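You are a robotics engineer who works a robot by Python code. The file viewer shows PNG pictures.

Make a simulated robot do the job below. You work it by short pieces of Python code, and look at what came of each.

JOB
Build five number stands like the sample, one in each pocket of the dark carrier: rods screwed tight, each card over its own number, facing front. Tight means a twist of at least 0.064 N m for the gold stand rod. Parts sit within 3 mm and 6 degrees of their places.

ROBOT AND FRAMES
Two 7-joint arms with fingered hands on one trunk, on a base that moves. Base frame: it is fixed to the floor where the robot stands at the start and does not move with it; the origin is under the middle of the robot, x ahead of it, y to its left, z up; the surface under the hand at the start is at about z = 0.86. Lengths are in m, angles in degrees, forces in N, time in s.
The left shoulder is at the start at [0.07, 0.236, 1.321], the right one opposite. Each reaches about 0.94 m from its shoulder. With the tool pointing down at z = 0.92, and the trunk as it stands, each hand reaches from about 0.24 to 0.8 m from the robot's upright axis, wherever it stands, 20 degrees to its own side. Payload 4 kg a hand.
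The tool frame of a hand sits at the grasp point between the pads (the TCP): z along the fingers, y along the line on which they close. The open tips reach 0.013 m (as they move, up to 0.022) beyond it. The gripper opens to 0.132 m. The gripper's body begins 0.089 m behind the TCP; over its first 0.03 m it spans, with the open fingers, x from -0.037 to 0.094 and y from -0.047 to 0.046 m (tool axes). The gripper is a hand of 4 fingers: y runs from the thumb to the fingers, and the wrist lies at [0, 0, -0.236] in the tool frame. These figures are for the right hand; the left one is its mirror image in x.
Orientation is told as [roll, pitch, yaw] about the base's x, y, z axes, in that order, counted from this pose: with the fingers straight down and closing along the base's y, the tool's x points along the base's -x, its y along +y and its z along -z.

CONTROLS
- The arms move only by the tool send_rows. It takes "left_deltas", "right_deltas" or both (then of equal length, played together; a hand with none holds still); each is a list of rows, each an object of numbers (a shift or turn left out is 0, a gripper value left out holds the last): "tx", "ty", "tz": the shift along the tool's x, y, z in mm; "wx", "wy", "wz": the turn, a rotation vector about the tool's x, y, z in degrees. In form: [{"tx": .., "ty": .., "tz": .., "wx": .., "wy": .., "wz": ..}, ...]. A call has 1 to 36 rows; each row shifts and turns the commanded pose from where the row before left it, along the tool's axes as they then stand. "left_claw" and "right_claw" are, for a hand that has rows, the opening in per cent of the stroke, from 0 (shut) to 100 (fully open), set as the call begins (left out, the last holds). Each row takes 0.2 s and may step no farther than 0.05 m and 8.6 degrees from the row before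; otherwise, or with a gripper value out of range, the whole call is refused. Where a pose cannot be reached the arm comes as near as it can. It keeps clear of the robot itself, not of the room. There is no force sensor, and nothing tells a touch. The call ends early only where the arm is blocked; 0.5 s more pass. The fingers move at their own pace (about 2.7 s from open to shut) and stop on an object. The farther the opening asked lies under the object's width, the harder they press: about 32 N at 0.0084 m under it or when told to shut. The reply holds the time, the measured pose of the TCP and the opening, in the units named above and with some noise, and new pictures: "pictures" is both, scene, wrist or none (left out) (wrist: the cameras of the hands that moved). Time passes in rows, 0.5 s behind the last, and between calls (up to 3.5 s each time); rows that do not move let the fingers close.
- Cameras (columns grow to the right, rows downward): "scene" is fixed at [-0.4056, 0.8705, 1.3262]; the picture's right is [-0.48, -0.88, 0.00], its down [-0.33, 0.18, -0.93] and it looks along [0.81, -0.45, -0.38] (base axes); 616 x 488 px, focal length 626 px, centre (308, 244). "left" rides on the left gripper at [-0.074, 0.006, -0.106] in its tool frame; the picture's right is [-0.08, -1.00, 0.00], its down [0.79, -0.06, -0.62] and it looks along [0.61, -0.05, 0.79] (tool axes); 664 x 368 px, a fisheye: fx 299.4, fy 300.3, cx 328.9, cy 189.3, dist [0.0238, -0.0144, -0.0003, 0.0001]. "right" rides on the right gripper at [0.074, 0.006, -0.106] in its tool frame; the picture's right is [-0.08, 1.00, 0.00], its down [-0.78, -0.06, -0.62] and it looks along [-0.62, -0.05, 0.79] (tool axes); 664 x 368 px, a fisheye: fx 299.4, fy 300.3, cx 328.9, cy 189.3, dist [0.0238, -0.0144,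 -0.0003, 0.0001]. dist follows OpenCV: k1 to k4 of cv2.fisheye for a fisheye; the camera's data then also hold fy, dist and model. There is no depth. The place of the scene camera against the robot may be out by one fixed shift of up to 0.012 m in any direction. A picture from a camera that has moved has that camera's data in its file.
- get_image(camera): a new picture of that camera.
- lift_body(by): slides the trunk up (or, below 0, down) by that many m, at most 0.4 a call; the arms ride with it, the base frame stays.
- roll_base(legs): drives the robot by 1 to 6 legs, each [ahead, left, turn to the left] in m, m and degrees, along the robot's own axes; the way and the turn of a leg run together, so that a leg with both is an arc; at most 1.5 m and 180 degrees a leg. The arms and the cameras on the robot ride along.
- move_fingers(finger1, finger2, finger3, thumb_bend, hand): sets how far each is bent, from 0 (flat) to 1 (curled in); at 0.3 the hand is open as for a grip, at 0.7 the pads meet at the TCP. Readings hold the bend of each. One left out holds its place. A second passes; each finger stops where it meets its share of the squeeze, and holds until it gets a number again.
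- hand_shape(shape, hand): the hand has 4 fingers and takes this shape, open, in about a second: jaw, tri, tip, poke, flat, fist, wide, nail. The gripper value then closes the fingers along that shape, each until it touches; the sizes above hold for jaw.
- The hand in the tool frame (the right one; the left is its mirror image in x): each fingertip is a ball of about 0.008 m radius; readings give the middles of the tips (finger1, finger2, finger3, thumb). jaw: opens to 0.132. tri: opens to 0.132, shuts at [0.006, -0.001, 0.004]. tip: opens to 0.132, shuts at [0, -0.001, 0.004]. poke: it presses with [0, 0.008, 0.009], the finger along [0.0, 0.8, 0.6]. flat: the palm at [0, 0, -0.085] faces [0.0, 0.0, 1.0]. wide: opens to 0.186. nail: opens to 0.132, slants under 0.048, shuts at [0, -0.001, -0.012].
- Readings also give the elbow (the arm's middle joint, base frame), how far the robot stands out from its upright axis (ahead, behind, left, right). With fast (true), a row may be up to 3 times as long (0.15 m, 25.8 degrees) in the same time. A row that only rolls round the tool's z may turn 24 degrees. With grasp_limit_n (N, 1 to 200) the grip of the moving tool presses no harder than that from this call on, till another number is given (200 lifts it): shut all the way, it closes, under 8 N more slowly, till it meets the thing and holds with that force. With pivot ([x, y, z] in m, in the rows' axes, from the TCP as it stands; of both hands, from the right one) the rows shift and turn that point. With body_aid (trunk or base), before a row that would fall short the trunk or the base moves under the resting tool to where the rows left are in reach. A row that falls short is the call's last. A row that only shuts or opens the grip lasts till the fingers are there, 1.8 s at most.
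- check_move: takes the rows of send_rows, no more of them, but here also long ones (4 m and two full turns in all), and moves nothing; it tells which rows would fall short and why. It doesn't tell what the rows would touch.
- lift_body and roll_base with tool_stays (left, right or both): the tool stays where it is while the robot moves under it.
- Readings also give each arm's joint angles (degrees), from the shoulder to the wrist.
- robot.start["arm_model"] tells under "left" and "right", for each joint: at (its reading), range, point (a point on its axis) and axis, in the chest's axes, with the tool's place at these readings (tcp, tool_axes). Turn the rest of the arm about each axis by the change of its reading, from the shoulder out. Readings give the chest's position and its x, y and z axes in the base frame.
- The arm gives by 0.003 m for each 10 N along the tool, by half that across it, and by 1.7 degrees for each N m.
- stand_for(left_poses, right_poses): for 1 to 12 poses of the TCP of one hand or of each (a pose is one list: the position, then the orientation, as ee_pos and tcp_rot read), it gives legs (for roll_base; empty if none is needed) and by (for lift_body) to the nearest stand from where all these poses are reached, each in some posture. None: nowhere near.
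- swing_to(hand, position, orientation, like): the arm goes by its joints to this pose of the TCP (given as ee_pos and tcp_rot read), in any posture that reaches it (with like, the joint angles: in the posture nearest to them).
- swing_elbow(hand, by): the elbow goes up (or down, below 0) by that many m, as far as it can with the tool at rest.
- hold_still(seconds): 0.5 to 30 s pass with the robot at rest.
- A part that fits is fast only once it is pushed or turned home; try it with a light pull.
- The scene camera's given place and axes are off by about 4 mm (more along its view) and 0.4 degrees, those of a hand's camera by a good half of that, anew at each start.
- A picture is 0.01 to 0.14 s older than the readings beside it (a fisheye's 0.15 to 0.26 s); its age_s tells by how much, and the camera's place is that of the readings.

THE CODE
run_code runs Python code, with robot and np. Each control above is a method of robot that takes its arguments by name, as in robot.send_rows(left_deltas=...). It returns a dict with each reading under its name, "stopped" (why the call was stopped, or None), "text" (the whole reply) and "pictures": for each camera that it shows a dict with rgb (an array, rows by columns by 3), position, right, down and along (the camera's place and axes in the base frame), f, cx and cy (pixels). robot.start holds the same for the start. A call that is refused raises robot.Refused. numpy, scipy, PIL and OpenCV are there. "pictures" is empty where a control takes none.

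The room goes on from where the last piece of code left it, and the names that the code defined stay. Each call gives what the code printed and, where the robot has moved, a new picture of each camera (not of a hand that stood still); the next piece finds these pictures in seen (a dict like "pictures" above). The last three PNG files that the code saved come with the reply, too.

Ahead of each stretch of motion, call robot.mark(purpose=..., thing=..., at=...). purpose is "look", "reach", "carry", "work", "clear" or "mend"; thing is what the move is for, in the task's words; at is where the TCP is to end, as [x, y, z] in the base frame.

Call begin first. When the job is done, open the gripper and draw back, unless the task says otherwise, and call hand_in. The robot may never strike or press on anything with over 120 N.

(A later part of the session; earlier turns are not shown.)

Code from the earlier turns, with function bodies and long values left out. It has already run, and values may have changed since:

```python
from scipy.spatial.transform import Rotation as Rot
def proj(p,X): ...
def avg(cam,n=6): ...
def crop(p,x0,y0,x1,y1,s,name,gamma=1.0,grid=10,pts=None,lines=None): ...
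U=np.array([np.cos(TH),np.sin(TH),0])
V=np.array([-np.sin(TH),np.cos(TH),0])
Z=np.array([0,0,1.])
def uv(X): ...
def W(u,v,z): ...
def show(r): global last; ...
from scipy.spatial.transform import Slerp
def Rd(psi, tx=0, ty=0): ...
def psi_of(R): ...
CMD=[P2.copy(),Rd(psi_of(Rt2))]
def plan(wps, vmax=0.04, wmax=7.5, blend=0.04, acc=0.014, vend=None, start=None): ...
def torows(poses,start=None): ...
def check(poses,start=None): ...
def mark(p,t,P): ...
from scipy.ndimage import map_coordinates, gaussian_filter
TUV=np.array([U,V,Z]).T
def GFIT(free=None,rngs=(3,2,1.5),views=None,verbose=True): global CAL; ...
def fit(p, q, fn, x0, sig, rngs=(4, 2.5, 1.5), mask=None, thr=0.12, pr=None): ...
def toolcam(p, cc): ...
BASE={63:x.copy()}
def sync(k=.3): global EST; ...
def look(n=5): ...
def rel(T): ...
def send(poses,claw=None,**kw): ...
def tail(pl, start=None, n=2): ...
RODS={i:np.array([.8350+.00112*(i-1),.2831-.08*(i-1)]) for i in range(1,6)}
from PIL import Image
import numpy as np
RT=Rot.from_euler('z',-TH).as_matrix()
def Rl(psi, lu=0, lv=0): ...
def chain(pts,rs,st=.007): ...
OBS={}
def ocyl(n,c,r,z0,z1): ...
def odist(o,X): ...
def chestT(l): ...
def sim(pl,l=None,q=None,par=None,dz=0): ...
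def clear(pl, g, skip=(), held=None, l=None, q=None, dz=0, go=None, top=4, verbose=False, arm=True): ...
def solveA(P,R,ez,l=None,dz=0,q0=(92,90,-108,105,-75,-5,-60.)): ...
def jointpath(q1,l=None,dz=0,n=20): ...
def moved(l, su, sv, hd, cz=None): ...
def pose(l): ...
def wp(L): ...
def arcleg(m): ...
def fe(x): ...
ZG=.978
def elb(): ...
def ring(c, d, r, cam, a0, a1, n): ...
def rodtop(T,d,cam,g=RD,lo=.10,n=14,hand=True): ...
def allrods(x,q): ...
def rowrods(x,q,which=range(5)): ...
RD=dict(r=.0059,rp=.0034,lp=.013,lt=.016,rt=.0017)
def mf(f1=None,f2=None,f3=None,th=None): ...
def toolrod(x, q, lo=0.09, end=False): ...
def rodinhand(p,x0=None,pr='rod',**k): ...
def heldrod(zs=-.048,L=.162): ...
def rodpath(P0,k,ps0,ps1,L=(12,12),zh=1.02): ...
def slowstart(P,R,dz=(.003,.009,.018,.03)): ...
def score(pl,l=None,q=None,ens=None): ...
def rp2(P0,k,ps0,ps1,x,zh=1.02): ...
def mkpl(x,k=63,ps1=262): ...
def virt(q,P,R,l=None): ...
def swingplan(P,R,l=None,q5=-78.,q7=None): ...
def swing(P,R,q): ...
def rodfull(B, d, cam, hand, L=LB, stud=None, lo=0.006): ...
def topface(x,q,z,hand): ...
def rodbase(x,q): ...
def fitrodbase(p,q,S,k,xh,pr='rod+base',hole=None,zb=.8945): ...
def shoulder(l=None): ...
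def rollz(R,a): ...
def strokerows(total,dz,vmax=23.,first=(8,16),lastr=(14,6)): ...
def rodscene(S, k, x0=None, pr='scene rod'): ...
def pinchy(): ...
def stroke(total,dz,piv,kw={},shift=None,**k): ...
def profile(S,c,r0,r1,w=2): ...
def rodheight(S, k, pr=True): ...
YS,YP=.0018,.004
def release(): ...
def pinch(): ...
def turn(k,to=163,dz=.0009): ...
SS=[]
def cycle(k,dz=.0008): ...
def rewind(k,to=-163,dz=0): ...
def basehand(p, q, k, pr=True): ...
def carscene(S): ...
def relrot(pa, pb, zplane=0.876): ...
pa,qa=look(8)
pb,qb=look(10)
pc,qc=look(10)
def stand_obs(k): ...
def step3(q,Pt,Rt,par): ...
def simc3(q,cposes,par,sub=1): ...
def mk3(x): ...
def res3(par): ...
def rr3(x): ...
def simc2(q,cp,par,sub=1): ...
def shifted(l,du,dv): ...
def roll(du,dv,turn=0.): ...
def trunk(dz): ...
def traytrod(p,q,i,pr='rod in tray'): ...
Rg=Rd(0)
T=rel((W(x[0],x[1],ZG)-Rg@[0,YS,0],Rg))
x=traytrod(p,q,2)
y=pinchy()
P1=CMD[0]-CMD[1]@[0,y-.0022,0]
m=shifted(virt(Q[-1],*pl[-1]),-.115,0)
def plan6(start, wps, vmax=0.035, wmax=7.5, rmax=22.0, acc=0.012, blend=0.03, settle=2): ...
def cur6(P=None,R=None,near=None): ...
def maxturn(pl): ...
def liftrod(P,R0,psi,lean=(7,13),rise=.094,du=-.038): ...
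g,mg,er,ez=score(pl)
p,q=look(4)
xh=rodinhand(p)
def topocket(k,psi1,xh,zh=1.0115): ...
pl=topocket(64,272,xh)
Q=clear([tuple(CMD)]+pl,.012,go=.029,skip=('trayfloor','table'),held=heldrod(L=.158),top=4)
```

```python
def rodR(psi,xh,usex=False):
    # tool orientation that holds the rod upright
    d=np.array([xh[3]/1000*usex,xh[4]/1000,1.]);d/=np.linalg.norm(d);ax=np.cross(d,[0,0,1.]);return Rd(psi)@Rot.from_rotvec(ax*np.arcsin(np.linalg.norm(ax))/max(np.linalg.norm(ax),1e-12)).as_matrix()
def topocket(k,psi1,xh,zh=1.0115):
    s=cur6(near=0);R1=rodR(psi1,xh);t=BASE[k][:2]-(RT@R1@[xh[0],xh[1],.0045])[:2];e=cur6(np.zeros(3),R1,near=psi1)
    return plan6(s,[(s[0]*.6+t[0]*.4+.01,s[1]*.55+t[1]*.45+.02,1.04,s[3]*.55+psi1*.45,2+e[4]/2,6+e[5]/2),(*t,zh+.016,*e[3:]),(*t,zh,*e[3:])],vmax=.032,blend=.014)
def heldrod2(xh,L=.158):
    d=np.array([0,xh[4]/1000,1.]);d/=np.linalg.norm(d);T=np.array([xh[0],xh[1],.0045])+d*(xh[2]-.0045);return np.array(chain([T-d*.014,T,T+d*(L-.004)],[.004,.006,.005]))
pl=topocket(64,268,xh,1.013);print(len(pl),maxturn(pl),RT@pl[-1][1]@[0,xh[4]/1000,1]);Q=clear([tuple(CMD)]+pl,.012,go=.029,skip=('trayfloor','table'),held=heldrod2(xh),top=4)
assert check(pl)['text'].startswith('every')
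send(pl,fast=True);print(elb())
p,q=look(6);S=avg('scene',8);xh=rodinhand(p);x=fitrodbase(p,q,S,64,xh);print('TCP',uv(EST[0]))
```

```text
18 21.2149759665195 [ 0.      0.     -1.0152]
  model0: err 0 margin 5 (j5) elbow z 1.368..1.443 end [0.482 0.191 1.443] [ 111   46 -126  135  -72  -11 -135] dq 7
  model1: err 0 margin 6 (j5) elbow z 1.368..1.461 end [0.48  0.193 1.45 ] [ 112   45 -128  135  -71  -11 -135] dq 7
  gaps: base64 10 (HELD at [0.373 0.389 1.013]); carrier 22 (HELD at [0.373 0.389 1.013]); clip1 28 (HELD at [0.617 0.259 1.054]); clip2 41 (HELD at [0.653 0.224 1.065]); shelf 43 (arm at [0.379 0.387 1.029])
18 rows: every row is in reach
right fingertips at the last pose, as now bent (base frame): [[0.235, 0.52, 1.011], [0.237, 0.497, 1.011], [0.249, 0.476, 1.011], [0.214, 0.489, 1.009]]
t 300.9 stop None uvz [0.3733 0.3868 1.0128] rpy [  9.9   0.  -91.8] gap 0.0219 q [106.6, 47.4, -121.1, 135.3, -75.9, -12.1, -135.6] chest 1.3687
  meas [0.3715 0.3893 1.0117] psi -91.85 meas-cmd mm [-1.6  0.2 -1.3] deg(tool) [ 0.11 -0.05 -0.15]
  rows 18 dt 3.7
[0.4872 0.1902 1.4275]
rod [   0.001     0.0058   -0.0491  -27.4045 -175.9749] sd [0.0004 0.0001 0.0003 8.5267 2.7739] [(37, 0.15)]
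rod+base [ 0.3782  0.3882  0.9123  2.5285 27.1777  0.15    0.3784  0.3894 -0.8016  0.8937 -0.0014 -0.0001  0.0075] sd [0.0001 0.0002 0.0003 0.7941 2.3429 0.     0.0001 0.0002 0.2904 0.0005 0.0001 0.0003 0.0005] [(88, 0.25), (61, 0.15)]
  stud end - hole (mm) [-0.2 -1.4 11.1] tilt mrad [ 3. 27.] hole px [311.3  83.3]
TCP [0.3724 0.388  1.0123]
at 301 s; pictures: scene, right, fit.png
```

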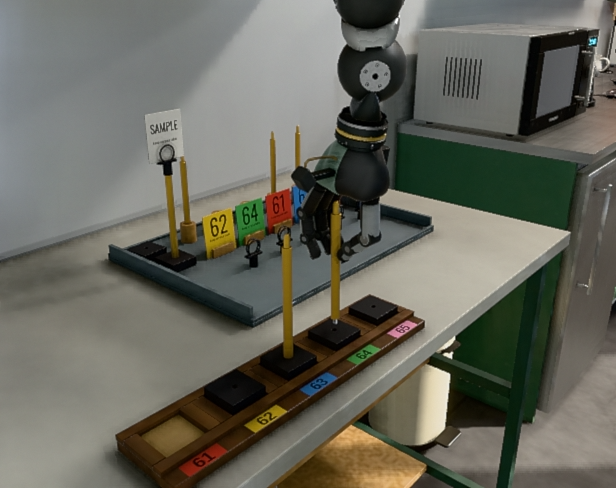

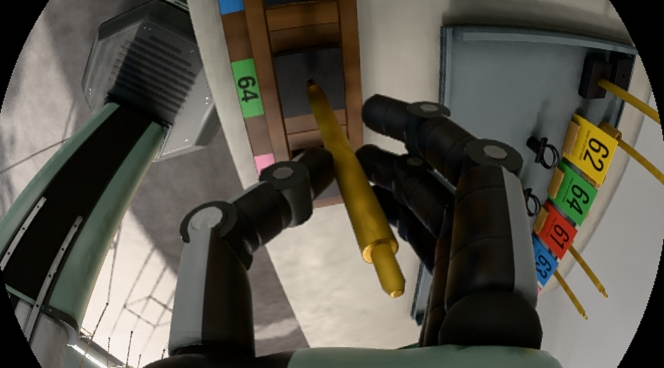

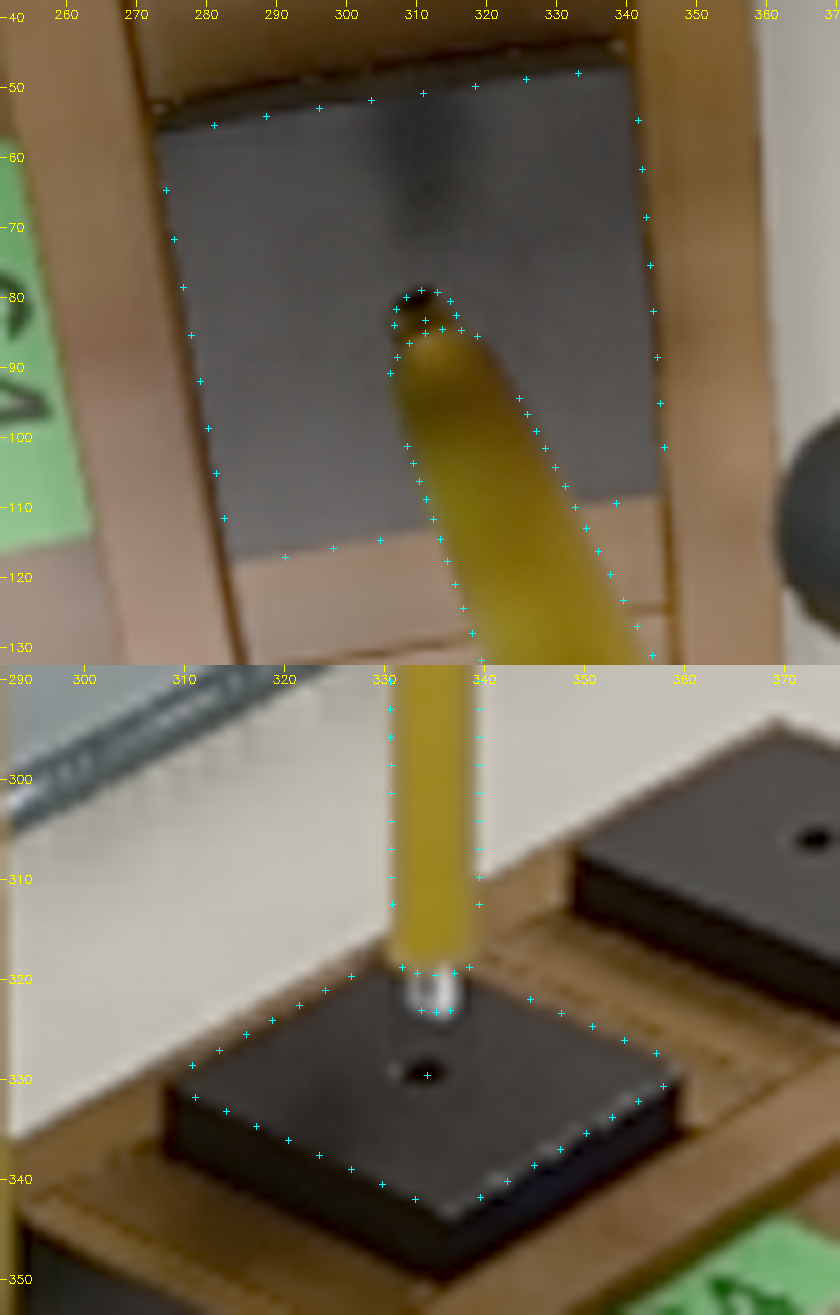

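```python
def setstud(x,extra=.0042):
    d=np.array([x[3]/1000,x[4]/1000,1]);e=x[:3]-d*.008-np.array([x[6],x[7],x[9]]);h=e[2]
    a=CMD[0]+TUV@np.array([-e[0],-e[1],-(h-.003)]);b=a-[0,0,.003+extra]
    pl=plan([(a,CMD[1])],vmax=.004,acc=.003)+[(a+f*(b-a),CMD[1].copy()) for f in(.2,.5,.8,1)]
    mark('work','stand rod',b);return send(pl)
BASE[64][:3]=x[6:9];setstud(x)
p,q=look(6);S=avg('scene',8);xh=rodinhand(p);x=fitrodbase(p,q,S,64,xh);print('TCP',uv(EST[0]),'shoulder above base',round(1000*(x[2]-x[9]),1))
```

```text
t 302.7 stop None uvz [0.374  0.3875 0.9979] rpy [  9.8   0.  -91.8] gap 0.0219 q [106.4, 46.8, -123.0, 134.5, -74.0, -13.4, -136.2] chest 1.3637
  meas [0.3735 0.3877 0.9976] psi -91.93 meas-cmd mm [ 0.4 -2.5 -0.3] deg(tool) [ 0.03 -0.13 -0.01]
  rows 8 dt 1.8
rod [   0.0014    0.0056   -0.0488  -14.7756 -188.9316] sd [0.0004 0.0001 0.0002 7.8426 2.5138] [(37, 0.12)]
rod+base [ 0.3787  0.3877  0.8974 13.4814 19.4933  0.15    0.3786  0.3885 -0.7836  0.8945 -0.0024  0.0005  0.008 ] sd [0.0001 0.0002 0.0003 0.8484 2.545  0.     0.0001 0.0002 0.2619 0.0005 0.0001 0.0004 0.001 ] [(82, 0.15), (65, 0.23)]
  stud end - hole (mm) [-0.1 -0.9 -5.1] tilt mrad [13. 19.] hole px [312.4  90.1]
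TCP [0.3737 0.3876 0.9978] shoulder above base 2.9
at 303 s; pictures: scene, right, fit.png
```

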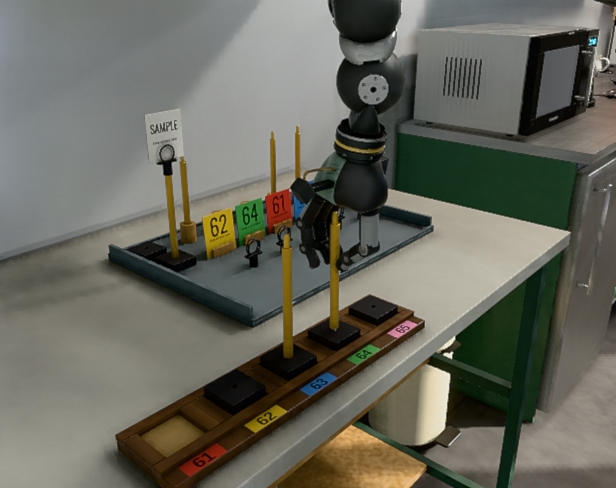

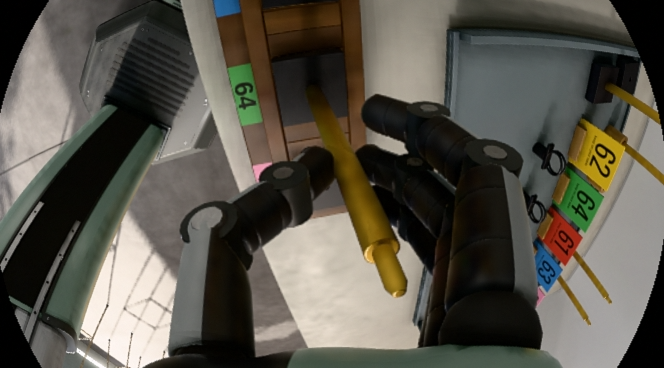

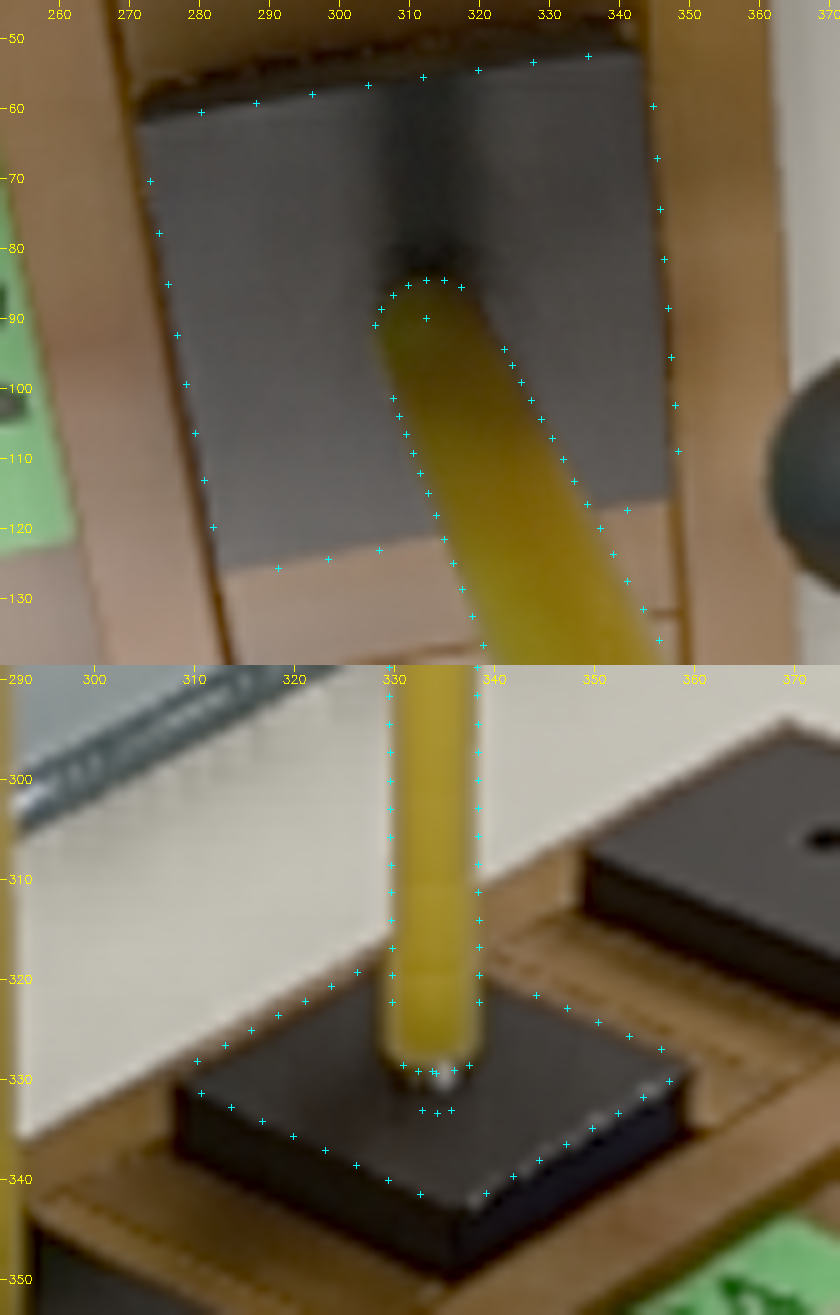

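```python
piv=np.array([.0012,.0056,.0045]);Pp=CMD[0]+CMD[1]@piv+TUV@np.array([-.0014,-.001,-.0008]);Rn=rel((EST[0],Rd(268)))[1]
sl=Slerp([0,1],Rot.from_matrix([CMD[1],Rn]));P00=CMD[0]+CMD[1]@piv
pl=[(P00+min(1,2*f)*(Pp-P00)-sl(f).as_matrix()@piv,sl(f).as_matrix()) for f in(.15,.4,.65,.87,.98,1)]
send(pl);print(elb(),last['right_fingertips'])
p,q=look(6);S=avg('scene',8);xh=rodinhand(p);x=fitrodbase(p,q,S,64,xh);print('TCP',uv(EST[0]),'shoulder above base',round(1000*(x[2]-x[9]),1))
```

```text
t 304.1 stop None uvz [0.3734 0.3873 0.9979] rpy [  0.3   0.  -91.9] gap 0.0219 q [106.4, 53.9, -121.7, 130.2, -69.9, -4.6, -147.6] chest 1.3638
  meas [0.3732 0.3885 0.9989] psi -92.05 meas-cmd mm [0.6 0.2 0.7] deg(tool) [-0.21  0.05 -0.  ]
  rows 6 dt 1.4
[0.4888 0.152  1.411 ] [[0.0218, 0.0219, 0.0046], [-0.0004, 0.017, 0.0036], [-0.0228, 0.0225, 0.005], [0.0001, -0.0061, 0.0019]]
rod [  0.0011   0.0058  -0.0502 -10.1553 -16.1702] sd [0.0005 0.     0.0003 9.1332 0.89  ] [(41, 0.25)]
rod+base [ 0.3781  0.3887  0.8986 11.2874  3.2078  0.15    0.3771  0.3889 -1.1737  0.8946 -0.0025  0.0004  0.0067] sd [0.0001 0.0002 0.0003 0.6057 2.5971 0.     0.0001 0.0001 0.2942 0.0004 0.0002 0.0003 0.0007] [(84, 0.21), (59, 0.11)]
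  stud end - hole (mm) [ 0.9 -0.2 -2.8] tilt mrad [11.  3.] hole px [334.4  88.1]
TCP [0.3733 0.3879 0.9984] shoulder above base 3.9
at 304 s; pictures: scene, right, fit.png
```

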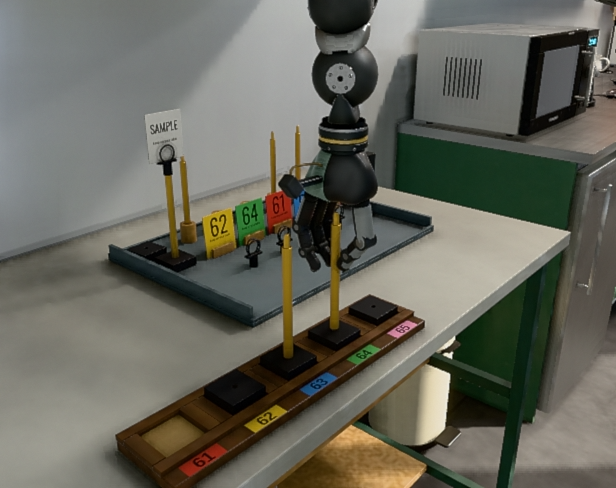

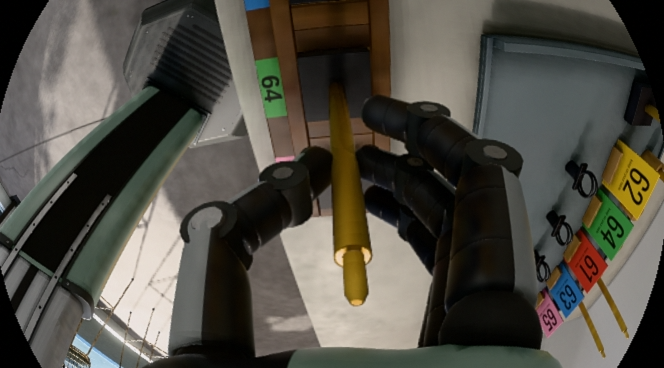

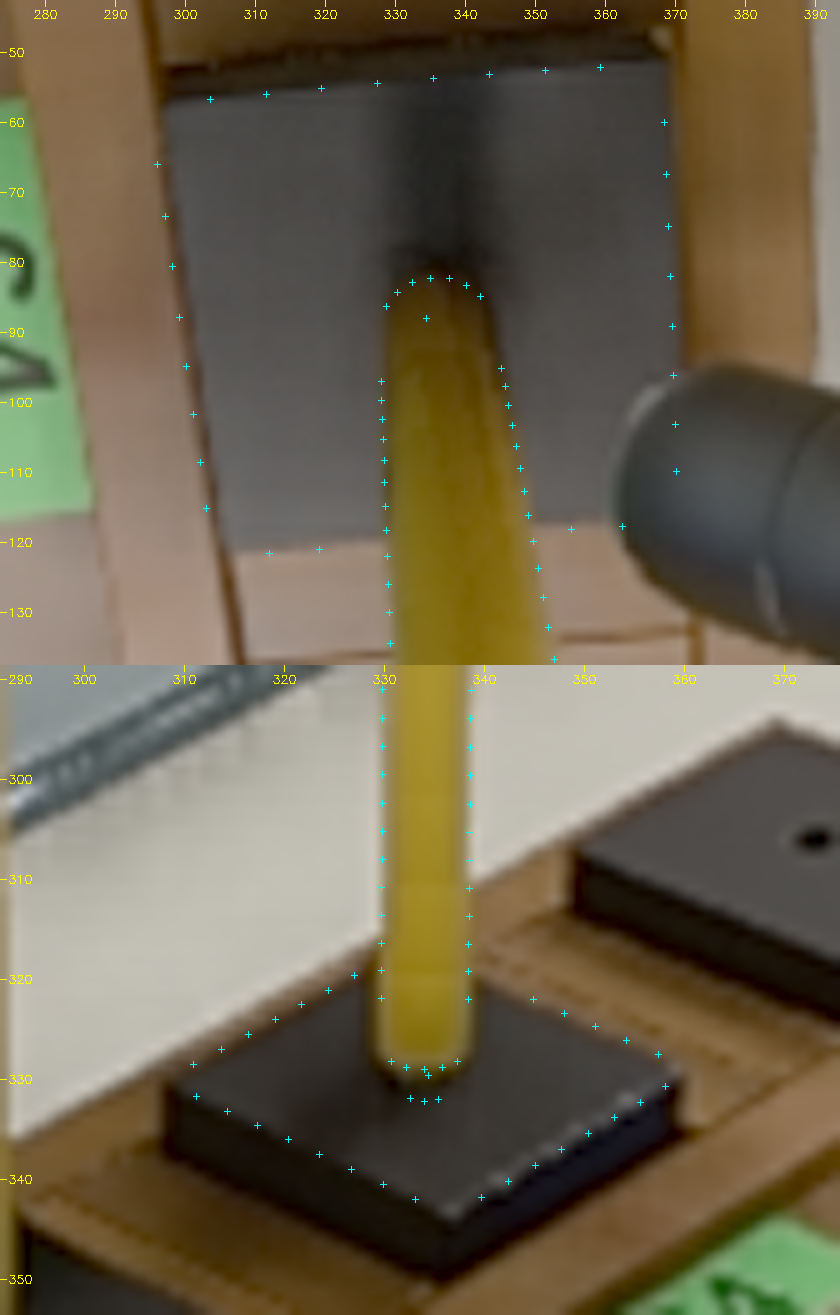

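```python
TURNED={}
def count(k,a): TURNED[k]=TURNED.get(k,0)+a;print('  turned so far',round(TURNED[k]))
tot=163-last['right_joint angles'][6]+3
r=stroke(tot,.0013,(.001,.0057),shift=(0,-.0012),vmax=22,first=(8,15),lastr=(14,5));count(64,tot)
p,q=look(4);xh=rodinhand(p);S=avg('scene',8);rodscene(S,64)
```

```text
Traceback (most recent call last):
  File "code155", line 4, in <module>
    r=stroke(tot,.0013,(.001,.0057),shift=(0,-.0012),vmax=22,first=(8,15),lastr=(14,5));count(64,tot)
  File "code130", line 7, in stroke
    r=robot.send_rows(right_deltas=rows,pivot=[float(x) for x in piv],**kw)
Refused: row 3 steps farther than a row can; nothing moved
at 304 s; pictures: scene
```

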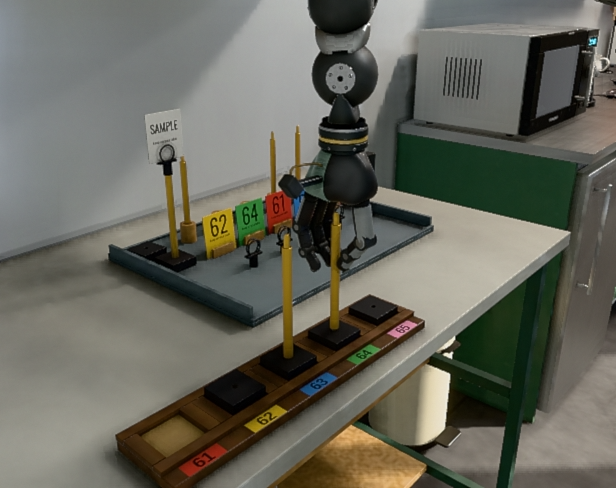

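```python
CMD[0]=CMD[0]-CMD[1]@[0,-.0012,0]
def stroke(total,dz,piv,kw={},shift=None,**k):
    rows=strokerows(total,dz,**k);piv=np.array([piv[0],piv[1],0.]);t0=last['clock'];kw=dict(kw);sh=np.zeros(3)
    if shift is not None: rows[0].update(tx=round(1000*shift[0],3),ty=round(1000*shift[1],3));sh[:2]=shift
    if np.linalg.norm(piv)*np.radians(max(abs(r_['wz']) for r_ in rows))>.0019: kw['fast']=True
    r=robot.send_rows(right_deltas=rows,pivot=[float(x) for x in piv],**kw)
    Rn=rollz(CMD[1],total);CMD[0]=CMD[0]+CMD[1]@(piv+sh)-Rn@piv+CMD[1][:,2]*dz;CMD[1]=Rn
    show(r);print('  rows',len(rows),'dt',round(r['clock']-t0,1),'elbow',elb(),'cmd',uv(CMD[0]),round(psi_of(CMD[1]),1),'tips',np.round(1000*np.array(r['right_fingertips'])[[1,3]],1).tolist())
    if r['stopped'] or 'short' in r['text']: print(r['text'])
    return r
r=stroke(tot,.0013,(.001,.0057),shift=(0,-.0012),vmax=22,first=(8,15),lastr=(14,5));count(64,tot)
p,q=look(4);xh=rodinhand(p);S=avg('scene',8);rodscene(S,64)
```

```text
t 307.9 stop None uvz [0.3746 0.3843 0.9968] rpy [  0.3  -0.1 -45.7] gap 0.0218 q [98.4, 57.1, -112.0, 130.1, -75.6, -6.3, 164.6] chest 1.3653
  rows 17 dt 3.8 elbow [0.4884 0.1367 1.3826] cmd [0.3739 0.3844 0.9969] -45.6 tips [[-0.4, 17.0, 3.6], [0.1, -6.1, 1.9]]
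  turned so far 314
rod [  0.0023   0.0062  -0.0507 -11.0515   0.4788] sd [0.0004 0.     0.0002 8.1076 0.7483] [(40, 0.11)]
scene rod base [ 0.3784  0.3905 -1.8713] gap mm 2.81 lean mrad -11 off mm 1.3
at 308 s; pictures: scene, right
```

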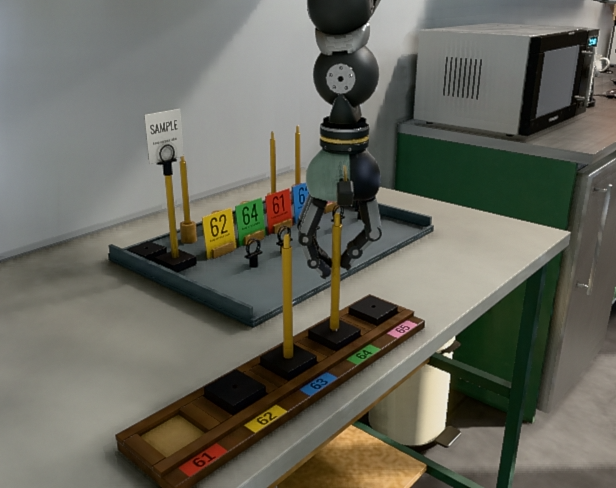

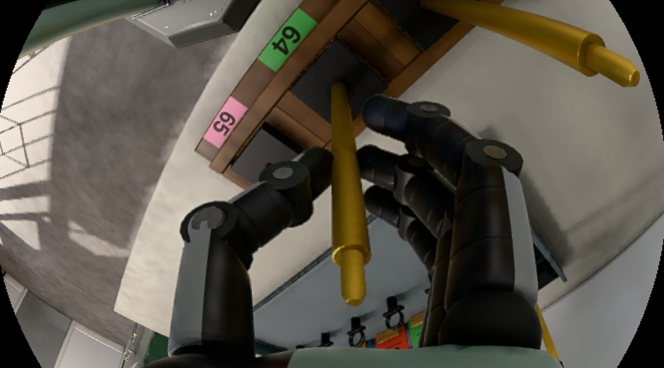

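```python
def release(): return mf(None,.61,None,.645)
def rewind(k,to=-163,dz=0):
    p,q=look(4);xh=rodinhand(p,pr=None)
    assert abs(xh[0])<.004 and abs(xh[1]-.003)<.0045,xh
    dy=float(xh[1]-YS);dx=float(xh[0]-.0003)*.8
    tot=to-last['right_joint angles'][6]
    return stroke(tot-4,dz,(xh[0]-dx,YS),shift=(dx,dy),vmax=24,first=(8,),lastr=(14,5))
def regrip(k):
    rewind(k);p,q=look(4);xh=rodinhand(p)
    assert abs(xh[0])<.0022 and abs(xh[1]-YS)<.002
    pinch();y=pinchy();assert abs(y-YP)<.003,y
    return xh,(y+YP+.0005)/2
def free(k):
    release();p,q=look(4);xh=rodinhand(p);S=avg('scene',12);SS.append(S);return rodheight(S,k)
def cycle(k,dz=.0008):
    xh,y=regrip(k);tot=163-last['right_joint angles'][6]+3
    stroke(tot,dz,(xh[0]*.5,y),shift=(0,-(y-xh[1])),vmax=24,first=(8,),lastr=(14,5));count(k,tot)
    t=np.array(last['right_fingertips']);d=t[1,1]-t[3,1];print('  pinch width',round(1000*d,1))
    return free(k)
BASE[64][:3]=[.3784,.3895,-1.8]
free(64);cycle(64);cycle(64)
Image.fromarray(np.hstack([crop(S,315,195,355,345,5,None,gamma=.7) for S in SS[-3:]])).save('cmp.png')
```

```text
t 308.9 stop None uvz [0.3742 0.3845 0.9963] rpy [  0.   -0.1 -45.5] gap 0.0332 q [98.3, 57.1, -112.0, 130.0, -75.5, -6.2, 164.5] chest 1.3653
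  tips [[21.8, 21.9, 4.6], [-0.6, 23.3, 4.8], [-22.8, 22.5, 5.0], [0.3, -19.9, 4.2]] [0.61, 0.61, 0.61, 0.64] fingers dt 1.0
rod [  0.0003   0.007   -0.051  -13.7936  -3.0251] sd [0.0004 0.     0.0003 8.6255 0.8398] [(47, 0.15)]
  base [ 0.3786  0.3908 -1.3305] tip row 213.15 -> gap 2.55 | foot row 328.6 -> gap 4.86 col off -0.4
t 312.4 stop None uvz [0.3781 0.3885 0.997 ] rpy [  0.1  -0.1 -74.1] gap 0.0332 q [110.0, 52.4, -127.5, 129.3, -65.9, -3.8, -166.1] chest 1.3661
  rows 16 dt 3.5 elbow [0.4872 0.1597 1.4274] cmd [0.3773 0.3889 0.9968] -74.1 tips [[-0.6, 23.3, 4.8], [0.3, -19.9, 4.2]]
rod [ 0.0002  0.002  -0.0515 -8.2466 -3.6763] sd [0.0004 0.     0.0002 7.2989 0.7507] [(58, 0.16)]
t 313.6 stop None uvz [0.3777 0.3884 0.9968] rpy [  0.   -0.1 -74.3] gap 0.0247 q [110.0, 52.4, -127.5, 129.3, -65.9, -3.8, -165.9] chest 1.3661
  tips [[21.8, 21.9, 4.6], [0.0, 14.7, 2.8], [-22.8, 22.5, 5.0], [0.0, -10.0, 3.7]] [0.61, 0.67, 0.61, 0.7] fingers dt 1.2
t 317.2 stop None uvz [0.3763 0.3865 0.9948] rpy [ -0.2  -0.2 -46.1] gap 0.0239 q [98.0, 56.6, -112.1, 128.9, -75.3, -6.2, 164.5] chest 1.3657
  rows 16 dt 3.6 elbow [0.4901 0.1404 1.3823] cmd [0.3769 0.387  0.996 ] -46.0 tips [[0.0, 14.7, 2.8], [-0.3, -9.2, 2.9]]
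  turned so far 646
  pinch width 23.9
t 318.2 stop None uvz [0.3761 0.3867 0.9951] rpy [ -0.1  -0.1 -46.1] gap 0.0331 q [98.0, 56.6, -112.1, 128.9, -75.3, -6.1, 164.3] chest 1.3658
  tips [[21.8, 21.9, 4.6], [-0.3, 23.0, 5.1], [-22.8, 22.5, 5.0], [0.2, -20.6, 3.2]] [0.61, 0.61, 0.61, 0.63] fingers dt 1.0
rod [ 0.0001  0.0035 -0.0511 -4.1553 -0.8552] sd [0.0004 0.     0.0003 8.1602 0.771 ] [(52, 0.14)]
  base [ 0.379   0.3904 -2.6635] tip row 213.29 -> gap 2.15 | foot row 329.67 -> gap 2.82 col off -0.6
t 321.7 stop None uvz [0.3783 0.3876 0.995 ] rpy [  0.   -0.2 -74.7] gap 0.0327 q [109.1, 52.7, -126.7, 129.1, -66.4, -4.2, -165.9] chest 1.3664
  rows 16 dt 3.5 elbow [0.4875 0.155  1.4249] cmd [0.3776 0.3888 0.9958] -74.8 tips [[-0.3, 23.0, 5.1], [0.5, -19.6, 3.4]]
rod [  0.0002   0.0015  -0.0501 -20.8063  -4.915 ] sd [0.0004 0.     0.0004 8.9678 0.8098] [(54, 0.19)]
t 322.8 stop None uvz [0.3777 0.3875 0.9952] rpy [  0.   -0.2 -74.8] gap 0.0241 q [109.1, 52.7, -126.7, 129.1, -66.4, -4.1, -165.6] chest 1.3664
  tips [[21.8, 21.9, 4.6], [0.2, 14.8, 4.5], [-22.8, 22.5, 5.0], [0.1, -10.0, 4.6]] [0.61, 0.67, 0.61, 0.7] fingers dt 1.1
t 326.4 stop None uvz [0.3759 0.386  0.994 ] rpy [  0.2  -0.1 -46.3] gap 0.0237 q [98.0, 56.6, -112.2, 129.3, -75.2, -6.7, 165.0] chest 1.3646
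  rows 16 dt 3.6 elbow [0.4892 0.1383 1.3839] cmd [0.3766 0.3864 0.9947] -46.3 tips [[0.0, 15.8, 3.9], [0.3, -8.6, 3.9]]
  turned so far 977
  pinch width 24.4
t 327.4 stop None uvz [0.3764 0.3875 0.9931] rpy [  0.2  -0.1 -46.3] gap 0.0327 q [98.0, 56.5, -112.2, 129.1, -75.2, -6.6, 164.8] chest 1.3646
  tips [[21.8, 21.9, 4.6], [-0.1, 23.5, 4.7], [-22.8, 22.5, 5.0], [0.9, -19.8, 2.5]] [0.61, 0.61, 0.61, 0.63] fingers dt 1.0
rod [ 0.0001  0.0043 -0.0501 -3.7242 -6.8593] sd [0.0004 0.     0.0003 8.78   0.7379] [(52, 0.17)]
  base [ 0.379   0.3904 -2.4524] tip row 213.9 -> gap 1.34 | foot row 329.99 -> gap 2.35 col off -0.4
at 327 s; pictures: scene, right, cmp.png
```

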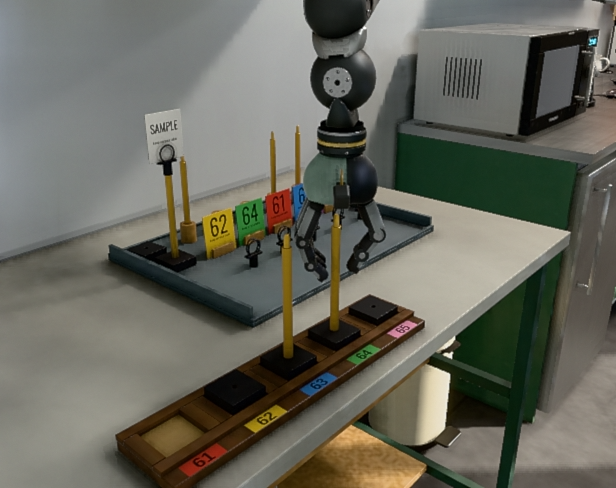

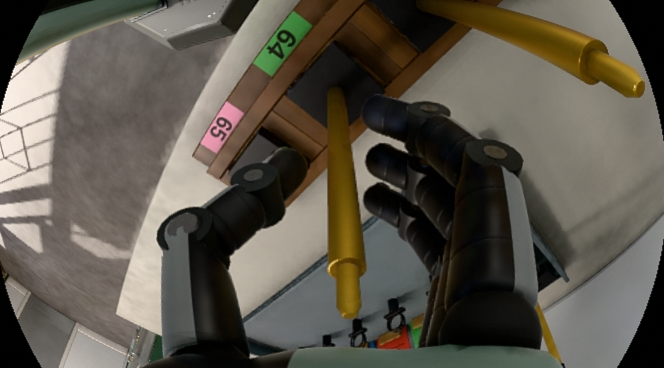

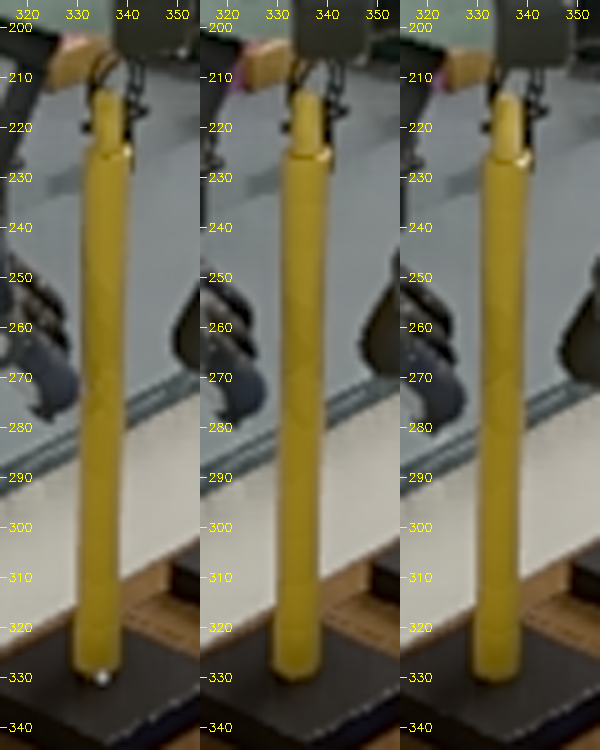

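```python
def tiprow(p,xh):
    qt=toolcam(p,CAL['right']);d=-np.array([xh[3]/1000,xh[4]/1000,1.]);T=np.array([xh[0],xh[1],.0045])+d*(.0045-xh[2]+.016);c=proj(qt,T)
    im=p['frgb'];ye=im[...,0]+im[...,1]-2*im[...,2];rr_=np.arange(c[1]-22,min(c[1]+22,348),.2);pf=np.mean([map_coordinates(ye,[rr_,np.full_like(rr_,c[0]+o)],order=1) for o in(-2,0,2)],0)
    hi=np.median(pf[:20]);j=np.where(pf>.5*hi)[0];j=j[np.r_[np.where(np.diff(j)>8)[0],len(j)-1][0]];return rr_[j]
def steps(k,xh,y,first,step=35,nmax=8,shift=True):
    # turn on until the rod starts to roll in the pinch; returns True when it did
    p,q=look(4);x0=rodinhand(p,pr=None);r0=tiprow(p,x0);piv=(xh[0]*.5,y);a=first
    for i in range(nmax):
        if last['right_joint angles'][6]+a>168: return False
        if a>60: stroke(a,a/360*.001,piv,shift=(0,-(y-xh[1])) if shift else None,vmax=24,first=(8,),lastr=(14,5))
        else: stroke(a,a/360*.001,piv,shift=(0,-(y-xh[1])) if shift else None,vmax=16,first=(8,),lastr=(4,))
        shift=False;count(k,a);p,q=look(4);x1=rodinhand(p,pr=None);r1=tiprow(p,x1);t=np.array(last['right_fingertips'])
        print('   x',round(1000*x1[0],1),'y',round(1000*x1[1],1),'tip row',round(r1,1),'change',round(r1-r0,1),'pinch width',round(1000*(t[1,1]-t[3,1]),1))
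        if (abs(r1-r0)>7 and a<=60) or abs(r1-r0)>16 or t[1,1]-t[3,1]<.0215: return True
        r0=r1;a=step
    return False
print([round(tiprow(p_,rodinhand(p_,pr=None)),1) for p_ in(pa,pb,pc)])
cycle(64)
```

```text
[np.float64(311.3), np.float64(314.5), np.float64(311.0)]
t 331.0 stop None uvz [0.378  0.3887 0.9943] rpy [ -0.3   0.  -74. ] gap 0.0327 q [109.8, 52.3, -128.1, 128.9, -65.2, -3.9, -166.7] chest 1.3672
  rows 16 dt 3.6 elbow [0.4878 0.1566 1.4284] cmd [0.3781 0.3887 0.9943] -74.5 tips [[-0.1, 23.5, 4.7], [0.9, -19.8, 2.5]]
rod [ -0.0004   0.0017  -0.0506 -27.0598  -1.2857] sd [0.0004 0.     0.0003 9.3819 0.8704] [(53, 0.18)]
t 332.3 stop None uvz [0.3774 0.3883 0.9948] rpy [ -0.4   0.  -74.2] gap 0.0237 q [109.8, 52.3, -128.0, 128.9, -65.2, -3.8, -166.5] chest 1.3673
  tips [[21.8, 21.9, 4.6], [-0.1, 15.2, 3.7], [-22.8, 22.5, 5.0], [0.2, -8.3, 4.6]] [0.61, 0.66, 0.61, 0.7] fingers dt 1.3
t 336.0 stop None uvz [0.3764 0.3861 0.9921] rpy [ -0.1  -0.3 -47.1] gap 0.0227 q [98.4, 56.4, -112.8, 129.0, -74.8, -6.3, 165.6] chest 1.3639
  rows 16 dt 3.7 elbow [0.4944 0.1407 1.3818] cmd [0.3767 0.3863 0.9934] -46.9 tips [[0.3, 17.0, 3.6], [0.0, -7.4, 4.4]]
  turned so far 1310
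  pinch width 24.4
t 336.9 stop None uvz [0.3776 0.3855 0.9927] rpy [ -0.1  -0.2 -47. ] gap 0.0324 q [98.3, 56.4, -112.8, 128.9, -74.8, -6.3, 165.3] chest 1.3639
  tips [[21.8, 21.9, 4.6], [0.0, 23.0, 5.3], [-22.8, 22.5, 5.0], [-0.9, -19.4, 2.0]] [0.61, 0.61, 0.61, 0.64] fingers dt 0.9
rod [  0.0005   0.0038  -0.0516 -21.2764  -1.7249] sd [0.0004 0.     0.0003 9.079  0.7673] [(51, 0.18)]
  base [ 0.379   0.3905 -2.1931] tip row 214.82 -> gap 0.13 | foot row 330.41 -> gap 1.72 col off -0.3
at 337 s; pictures: scene
```

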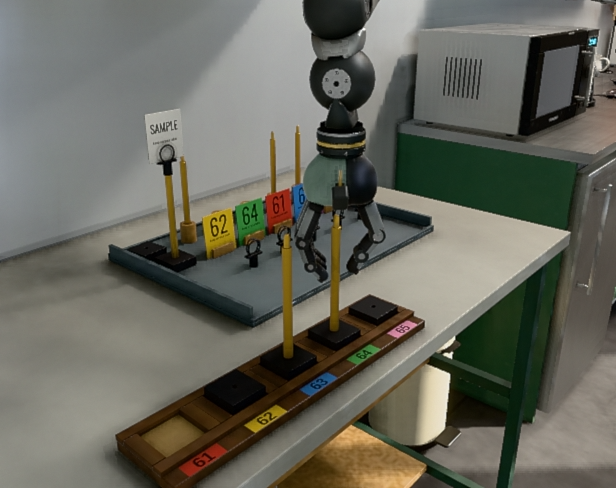

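```python
import inspect,time
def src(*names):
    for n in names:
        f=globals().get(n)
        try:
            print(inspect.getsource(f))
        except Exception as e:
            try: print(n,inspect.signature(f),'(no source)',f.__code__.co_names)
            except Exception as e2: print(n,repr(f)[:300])
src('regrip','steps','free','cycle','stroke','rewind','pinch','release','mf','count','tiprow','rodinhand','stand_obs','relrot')
print(TURNED)
```

```text
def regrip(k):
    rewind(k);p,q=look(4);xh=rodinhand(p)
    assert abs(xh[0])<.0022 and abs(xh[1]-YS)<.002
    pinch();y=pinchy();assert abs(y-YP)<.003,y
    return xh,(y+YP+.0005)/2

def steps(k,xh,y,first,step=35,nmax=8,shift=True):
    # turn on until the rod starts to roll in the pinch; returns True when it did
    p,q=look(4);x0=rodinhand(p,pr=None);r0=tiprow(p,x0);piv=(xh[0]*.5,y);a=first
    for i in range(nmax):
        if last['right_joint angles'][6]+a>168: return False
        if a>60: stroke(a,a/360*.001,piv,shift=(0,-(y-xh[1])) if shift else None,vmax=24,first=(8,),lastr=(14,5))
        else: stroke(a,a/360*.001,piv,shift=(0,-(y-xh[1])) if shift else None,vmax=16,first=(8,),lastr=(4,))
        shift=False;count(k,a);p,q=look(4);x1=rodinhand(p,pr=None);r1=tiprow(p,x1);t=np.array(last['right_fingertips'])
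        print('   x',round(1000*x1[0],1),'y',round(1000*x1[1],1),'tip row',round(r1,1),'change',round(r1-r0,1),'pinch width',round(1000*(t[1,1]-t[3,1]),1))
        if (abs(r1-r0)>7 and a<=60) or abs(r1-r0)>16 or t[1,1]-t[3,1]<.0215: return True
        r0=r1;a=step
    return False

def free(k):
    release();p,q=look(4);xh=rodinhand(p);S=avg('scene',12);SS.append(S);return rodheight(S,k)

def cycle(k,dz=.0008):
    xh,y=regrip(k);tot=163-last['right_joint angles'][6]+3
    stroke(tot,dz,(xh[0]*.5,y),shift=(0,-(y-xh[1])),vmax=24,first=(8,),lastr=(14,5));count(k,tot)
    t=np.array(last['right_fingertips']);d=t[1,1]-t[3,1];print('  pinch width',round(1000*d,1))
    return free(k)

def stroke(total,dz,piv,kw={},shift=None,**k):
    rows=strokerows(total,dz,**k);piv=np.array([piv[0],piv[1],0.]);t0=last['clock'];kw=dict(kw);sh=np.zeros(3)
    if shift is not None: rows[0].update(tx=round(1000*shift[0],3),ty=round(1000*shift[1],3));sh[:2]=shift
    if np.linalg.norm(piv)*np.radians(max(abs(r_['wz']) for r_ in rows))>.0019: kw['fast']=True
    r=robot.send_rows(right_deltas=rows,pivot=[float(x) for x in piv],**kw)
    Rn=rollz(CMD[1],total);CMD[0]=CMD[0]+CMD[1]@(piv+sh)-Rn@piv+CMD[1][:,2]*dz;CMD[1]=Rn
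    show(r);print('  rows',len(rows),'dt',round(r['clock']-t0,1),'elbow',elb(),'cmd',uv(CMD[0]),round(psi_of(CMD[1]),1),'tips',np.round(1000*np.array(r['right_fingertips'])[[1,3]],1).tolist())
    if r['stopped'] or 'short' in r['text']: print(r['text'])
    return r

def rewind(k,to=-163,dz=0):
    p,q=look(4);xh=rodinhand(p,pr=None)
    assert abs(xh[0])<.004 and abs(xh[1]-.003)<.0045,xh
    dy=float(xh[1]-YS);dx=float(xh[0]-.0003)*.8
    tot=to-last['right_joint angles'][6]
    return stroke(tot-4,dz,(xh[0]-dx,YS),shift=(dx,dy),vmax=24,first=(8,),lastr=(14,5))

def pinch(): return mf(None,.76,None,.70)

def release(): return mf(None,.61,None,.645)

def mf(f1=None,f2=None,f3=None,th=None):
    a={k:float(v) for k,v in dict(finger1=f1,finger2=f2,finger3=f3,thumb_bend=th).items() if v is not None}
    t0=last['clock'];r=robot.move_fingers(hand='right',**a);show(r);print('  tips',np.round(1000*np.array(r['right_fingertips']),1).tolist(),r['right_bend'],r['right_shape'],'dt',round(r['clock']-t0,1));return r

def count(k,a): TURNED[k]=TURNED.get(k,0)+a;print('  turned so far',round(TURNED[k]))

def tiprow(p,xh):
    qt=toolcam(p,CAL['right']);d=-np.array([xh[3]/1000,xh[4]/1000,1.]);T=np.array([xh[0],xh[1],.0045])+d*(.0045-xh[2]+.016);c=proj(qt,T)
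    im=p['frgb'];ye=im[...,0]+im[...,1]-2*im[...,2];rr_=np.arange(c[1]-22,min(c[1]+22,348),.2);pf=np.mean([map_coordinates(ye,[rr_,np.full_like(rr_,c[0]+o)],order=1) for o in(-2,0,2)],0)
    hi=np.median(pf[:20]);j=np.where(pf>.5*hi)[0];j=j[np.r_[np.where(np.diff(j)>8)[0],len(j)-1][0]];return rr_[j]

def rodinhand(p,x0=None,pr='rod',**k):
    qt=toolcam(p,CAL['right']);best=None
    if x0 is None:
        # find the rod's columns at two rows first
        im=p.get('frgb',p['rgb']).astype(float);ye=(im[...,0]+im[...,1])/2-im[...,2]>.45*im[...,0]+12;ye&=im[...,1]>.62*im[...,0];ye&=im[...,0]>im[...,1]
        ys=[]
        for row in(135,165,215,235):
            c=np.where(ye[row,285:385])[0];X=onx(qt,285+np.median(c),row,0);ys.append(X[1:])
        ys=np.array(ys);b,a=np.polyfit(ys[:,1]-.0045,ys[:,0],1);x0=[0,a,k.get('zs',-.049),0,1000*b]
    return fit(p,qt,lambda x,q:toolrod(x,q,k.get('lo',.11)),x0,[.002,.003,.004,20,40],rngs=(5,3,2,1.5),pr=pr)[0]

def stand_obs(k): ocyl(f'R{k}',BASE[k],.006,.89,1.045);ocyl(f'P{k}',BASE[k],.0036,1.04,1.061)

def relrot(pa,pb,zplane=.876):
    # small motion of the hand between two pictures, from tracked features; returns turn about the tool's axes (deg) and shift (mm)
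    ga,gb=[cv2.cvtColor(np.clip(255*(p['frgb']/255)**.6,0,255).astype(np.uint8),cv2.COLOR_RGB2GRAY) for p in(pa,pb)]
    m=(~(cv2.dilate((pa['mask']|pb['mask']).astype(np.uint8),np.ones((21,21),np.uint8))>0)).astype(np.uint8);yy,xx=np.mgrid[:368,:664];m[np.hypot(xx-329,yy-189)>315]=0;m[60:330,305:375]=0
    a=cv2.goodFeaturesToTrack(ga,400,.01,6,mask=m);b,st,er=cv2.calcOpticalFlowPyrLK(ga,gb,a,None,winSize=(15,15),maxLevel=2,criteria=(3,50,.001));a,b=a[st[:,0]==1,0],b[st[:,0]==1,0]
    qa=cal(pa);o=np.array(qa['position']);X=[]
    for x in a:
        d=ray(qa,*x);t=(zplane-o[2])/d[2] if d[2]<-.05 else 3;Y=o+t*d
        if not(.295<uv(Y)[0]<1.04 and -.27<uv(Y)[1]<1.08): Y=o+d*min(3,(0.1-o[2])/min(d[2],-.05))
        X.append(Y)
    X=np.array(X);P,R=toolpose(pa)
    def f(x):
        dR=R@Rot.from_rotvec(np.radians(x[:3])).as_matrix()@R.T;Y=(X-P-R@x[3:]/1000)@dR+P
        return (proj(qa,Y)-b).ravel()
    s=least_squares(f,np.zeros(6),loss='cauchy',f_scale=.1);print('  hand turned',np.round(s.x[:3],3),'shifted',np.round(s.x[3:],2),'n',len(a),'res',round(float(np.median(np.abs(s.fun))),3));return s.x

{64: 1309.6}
at 337 s; pictures: none, as the robot has not moved
```

```python
def regrip(k,to=-163):
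    rewind(k,to);p,q=look(4);xh=rodinhand(p)
    assert abs(xh[0])<.0022 and abs(xh[1]-YS)<.002
    pinch();y=pinchy();assert abs(y-YP)<.003,y
    return xh,(y+YP+.0005)/2
mark('work','stand rod',CMD[0])
xh,y=regrip(64,to=-90)
p,q=look(4);x0=rodinhand(p);r0=tiprow(p,x0);print(r0);pa64=p
```

```text
t 340.0 stop None uvz [0.3773 0.3908 0.992 ] rpy [   0.     0.  -147.4] gap 0.0324 q [106.5, 53.3, -123.4, 128.6, -68.3, -4.5, -93.4] chest 1.3652
  rows 13 dt 3.1 elbow [0.4883 0.1553 1.4159] cmd [0.3783 0.3905 0.9932] -147.6 tips [[0.0, 23.0, 5.3], [-0.9, -19.4, 2.0]]
rod [ 0.0017  0.0028 -0.0513 -6.5926 -0.4758] sd [0.0003 0.     0.0003 8.6991 0.7185] [(53, 0.17)]
t 341.3 stop None uvz [0.3782 0.3914 0.9913] rpy [   0.    -0.1 -147.5] gap 0.0239 q [106.5, 53.3, -123.3, 128.6, -68.2, -4.5, -93.3] chest 1.3651
  tips [[21.8, 21.9, 4.6], [-0.2, 14.8, 2.7], [-22.8, 22.5, 5.0], [-0.1, -9.4, 3.7]] [0.61, 0.66, 0.61, 0.7] fingers dt 1.3
rod [ 0.0014  0.0033 -0.0522 -5.4241 -2.6442] sd [0.0004 0.     0.0002 7.2224 0.7552] [(44, 0.14)]
311.0689965440605
at 341 s; pictures: scene, right
```

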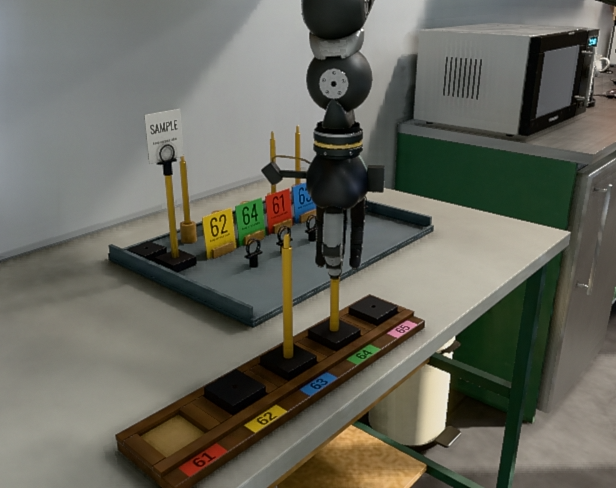

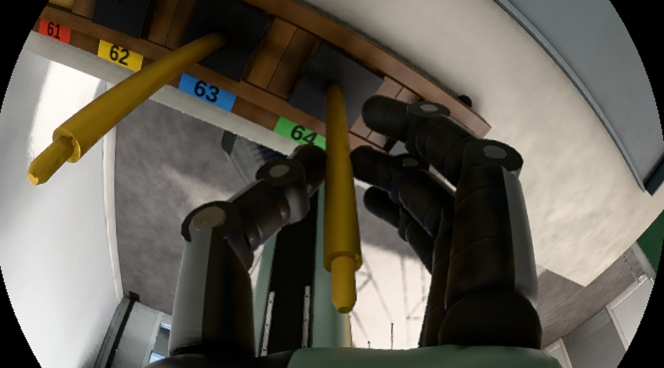

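```python
def steps(k,xh,y,first,step=35,nmax=8,shift=True):
    # turn on until the rod starts to roll in the pinch; returns True when it did
    p,q=look(4);x0=rodinhand(p,pr=None);r0=tiprow(p,x0);piv=(xh[0]*.5,y);a=first
    for i in range(nmax):
        if last['right_joint angles'][6]+a>168: return False
        if a>60: stroke(a,a/360*.001,piv,shift=(0,-(y-xh[1])) if shift else None,vmax=24,first=(8,),lastr=(14,5))
        else: stroke(a,a/360*.001,piv,shift=(0,-(y-xh[1])) if shift else None,vmax=16,first=(8,),lastr=(4,))
        shift=False;count(k,a);p,q=look(4);x1=rodinhand(p,pr=None);r1=tiprow(p,x1);t=np.array(last['right_fingertips'])
        print('   x',round(1000*x1[0],1),'y',round(1000*x1[1],1),'tip row',round(r1,1),'change',round(r1-r0,1),'pinch width',round(1000*(t[1,1]-t[3,1]),1),'tips x',np.round(1000*t[[1,3],0],1))
        if (abs(r1-r0)>7 and a<=60) or abs(r1-r0)>16 or t[1,1]-t[3,1]<.0222 or abs(x1[0]-x0[0])>.0018: return True
        r0=r1;x0=x1;a=step
    return False
res=steps(64,xh,y,40,step=30,nmax=3);print(res)
```

```text
t 342.6 stop None uvz [0.3801 0.3925 0.9925] rpy [  0.    0.  172.3] gap 0.024 q [105.0, 53.5, -122.0, 127.8, -68.9, -4.8, -53.7] chest 1.3661
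  rows 4 dt 1.3 elbow [0.4894 0.1529 1.4097] cmd [0.3799 0.393  0.9924] 172.5 tips [[-0.2, 14.8, 2.7], [0.3, -10.6, 2.4]]
  turned so far 1350
   x 2.2 y 3.2 tip row 314.0 change 2.9 pinch width 25.4 tips x [-0.2  0.3]
t 343.7 stop None uvz [0.3842 0.3913 0.9924] rpy [  0.1   0.2 142.7] gap 0.024 q [104.6, 54.0, -120.9, 127.7, -70.0, -4.6, -24.4] chest 1.3644
  rows 4 dt 1.1 elbow [0.491  0.1492 1.4046] cmd [0.3818 0.3927 0.9921] 142.4 tips [[-0.2, 14.8, 2.7], [0.3, -10.6, 2.4]]
  turned so far 1380
   x 2.1 y 3.3 tip row 313.8 change -0.2 pinch width 25.4 tips x [-0.2  0.3]
t 345.0 stop None uvz [0.3844 0.3905 0.9917] rpy [ -0.1  -0.1 112.6] gap 0.0239 q [103.3, 55.1, -119.6, 127.6, -70.4, -5.1, 4.7] chest 1.3667
  rows 4 dt 1.3 elbow [0.4932 0.1462 1.401 ] cmd [0.3839 0.3912 0.992 ] 112.4 tips [[-0.2, 14.8, 2.7], [0.3, -10.6, 2.4]]
  turned so far 1410
   x 1.8 y 2.7 tip row 311.6 change -2.2 pinch width 25.4 tips x [-0.2  0.3]
False
at 345 s; pictures: scene, right
```

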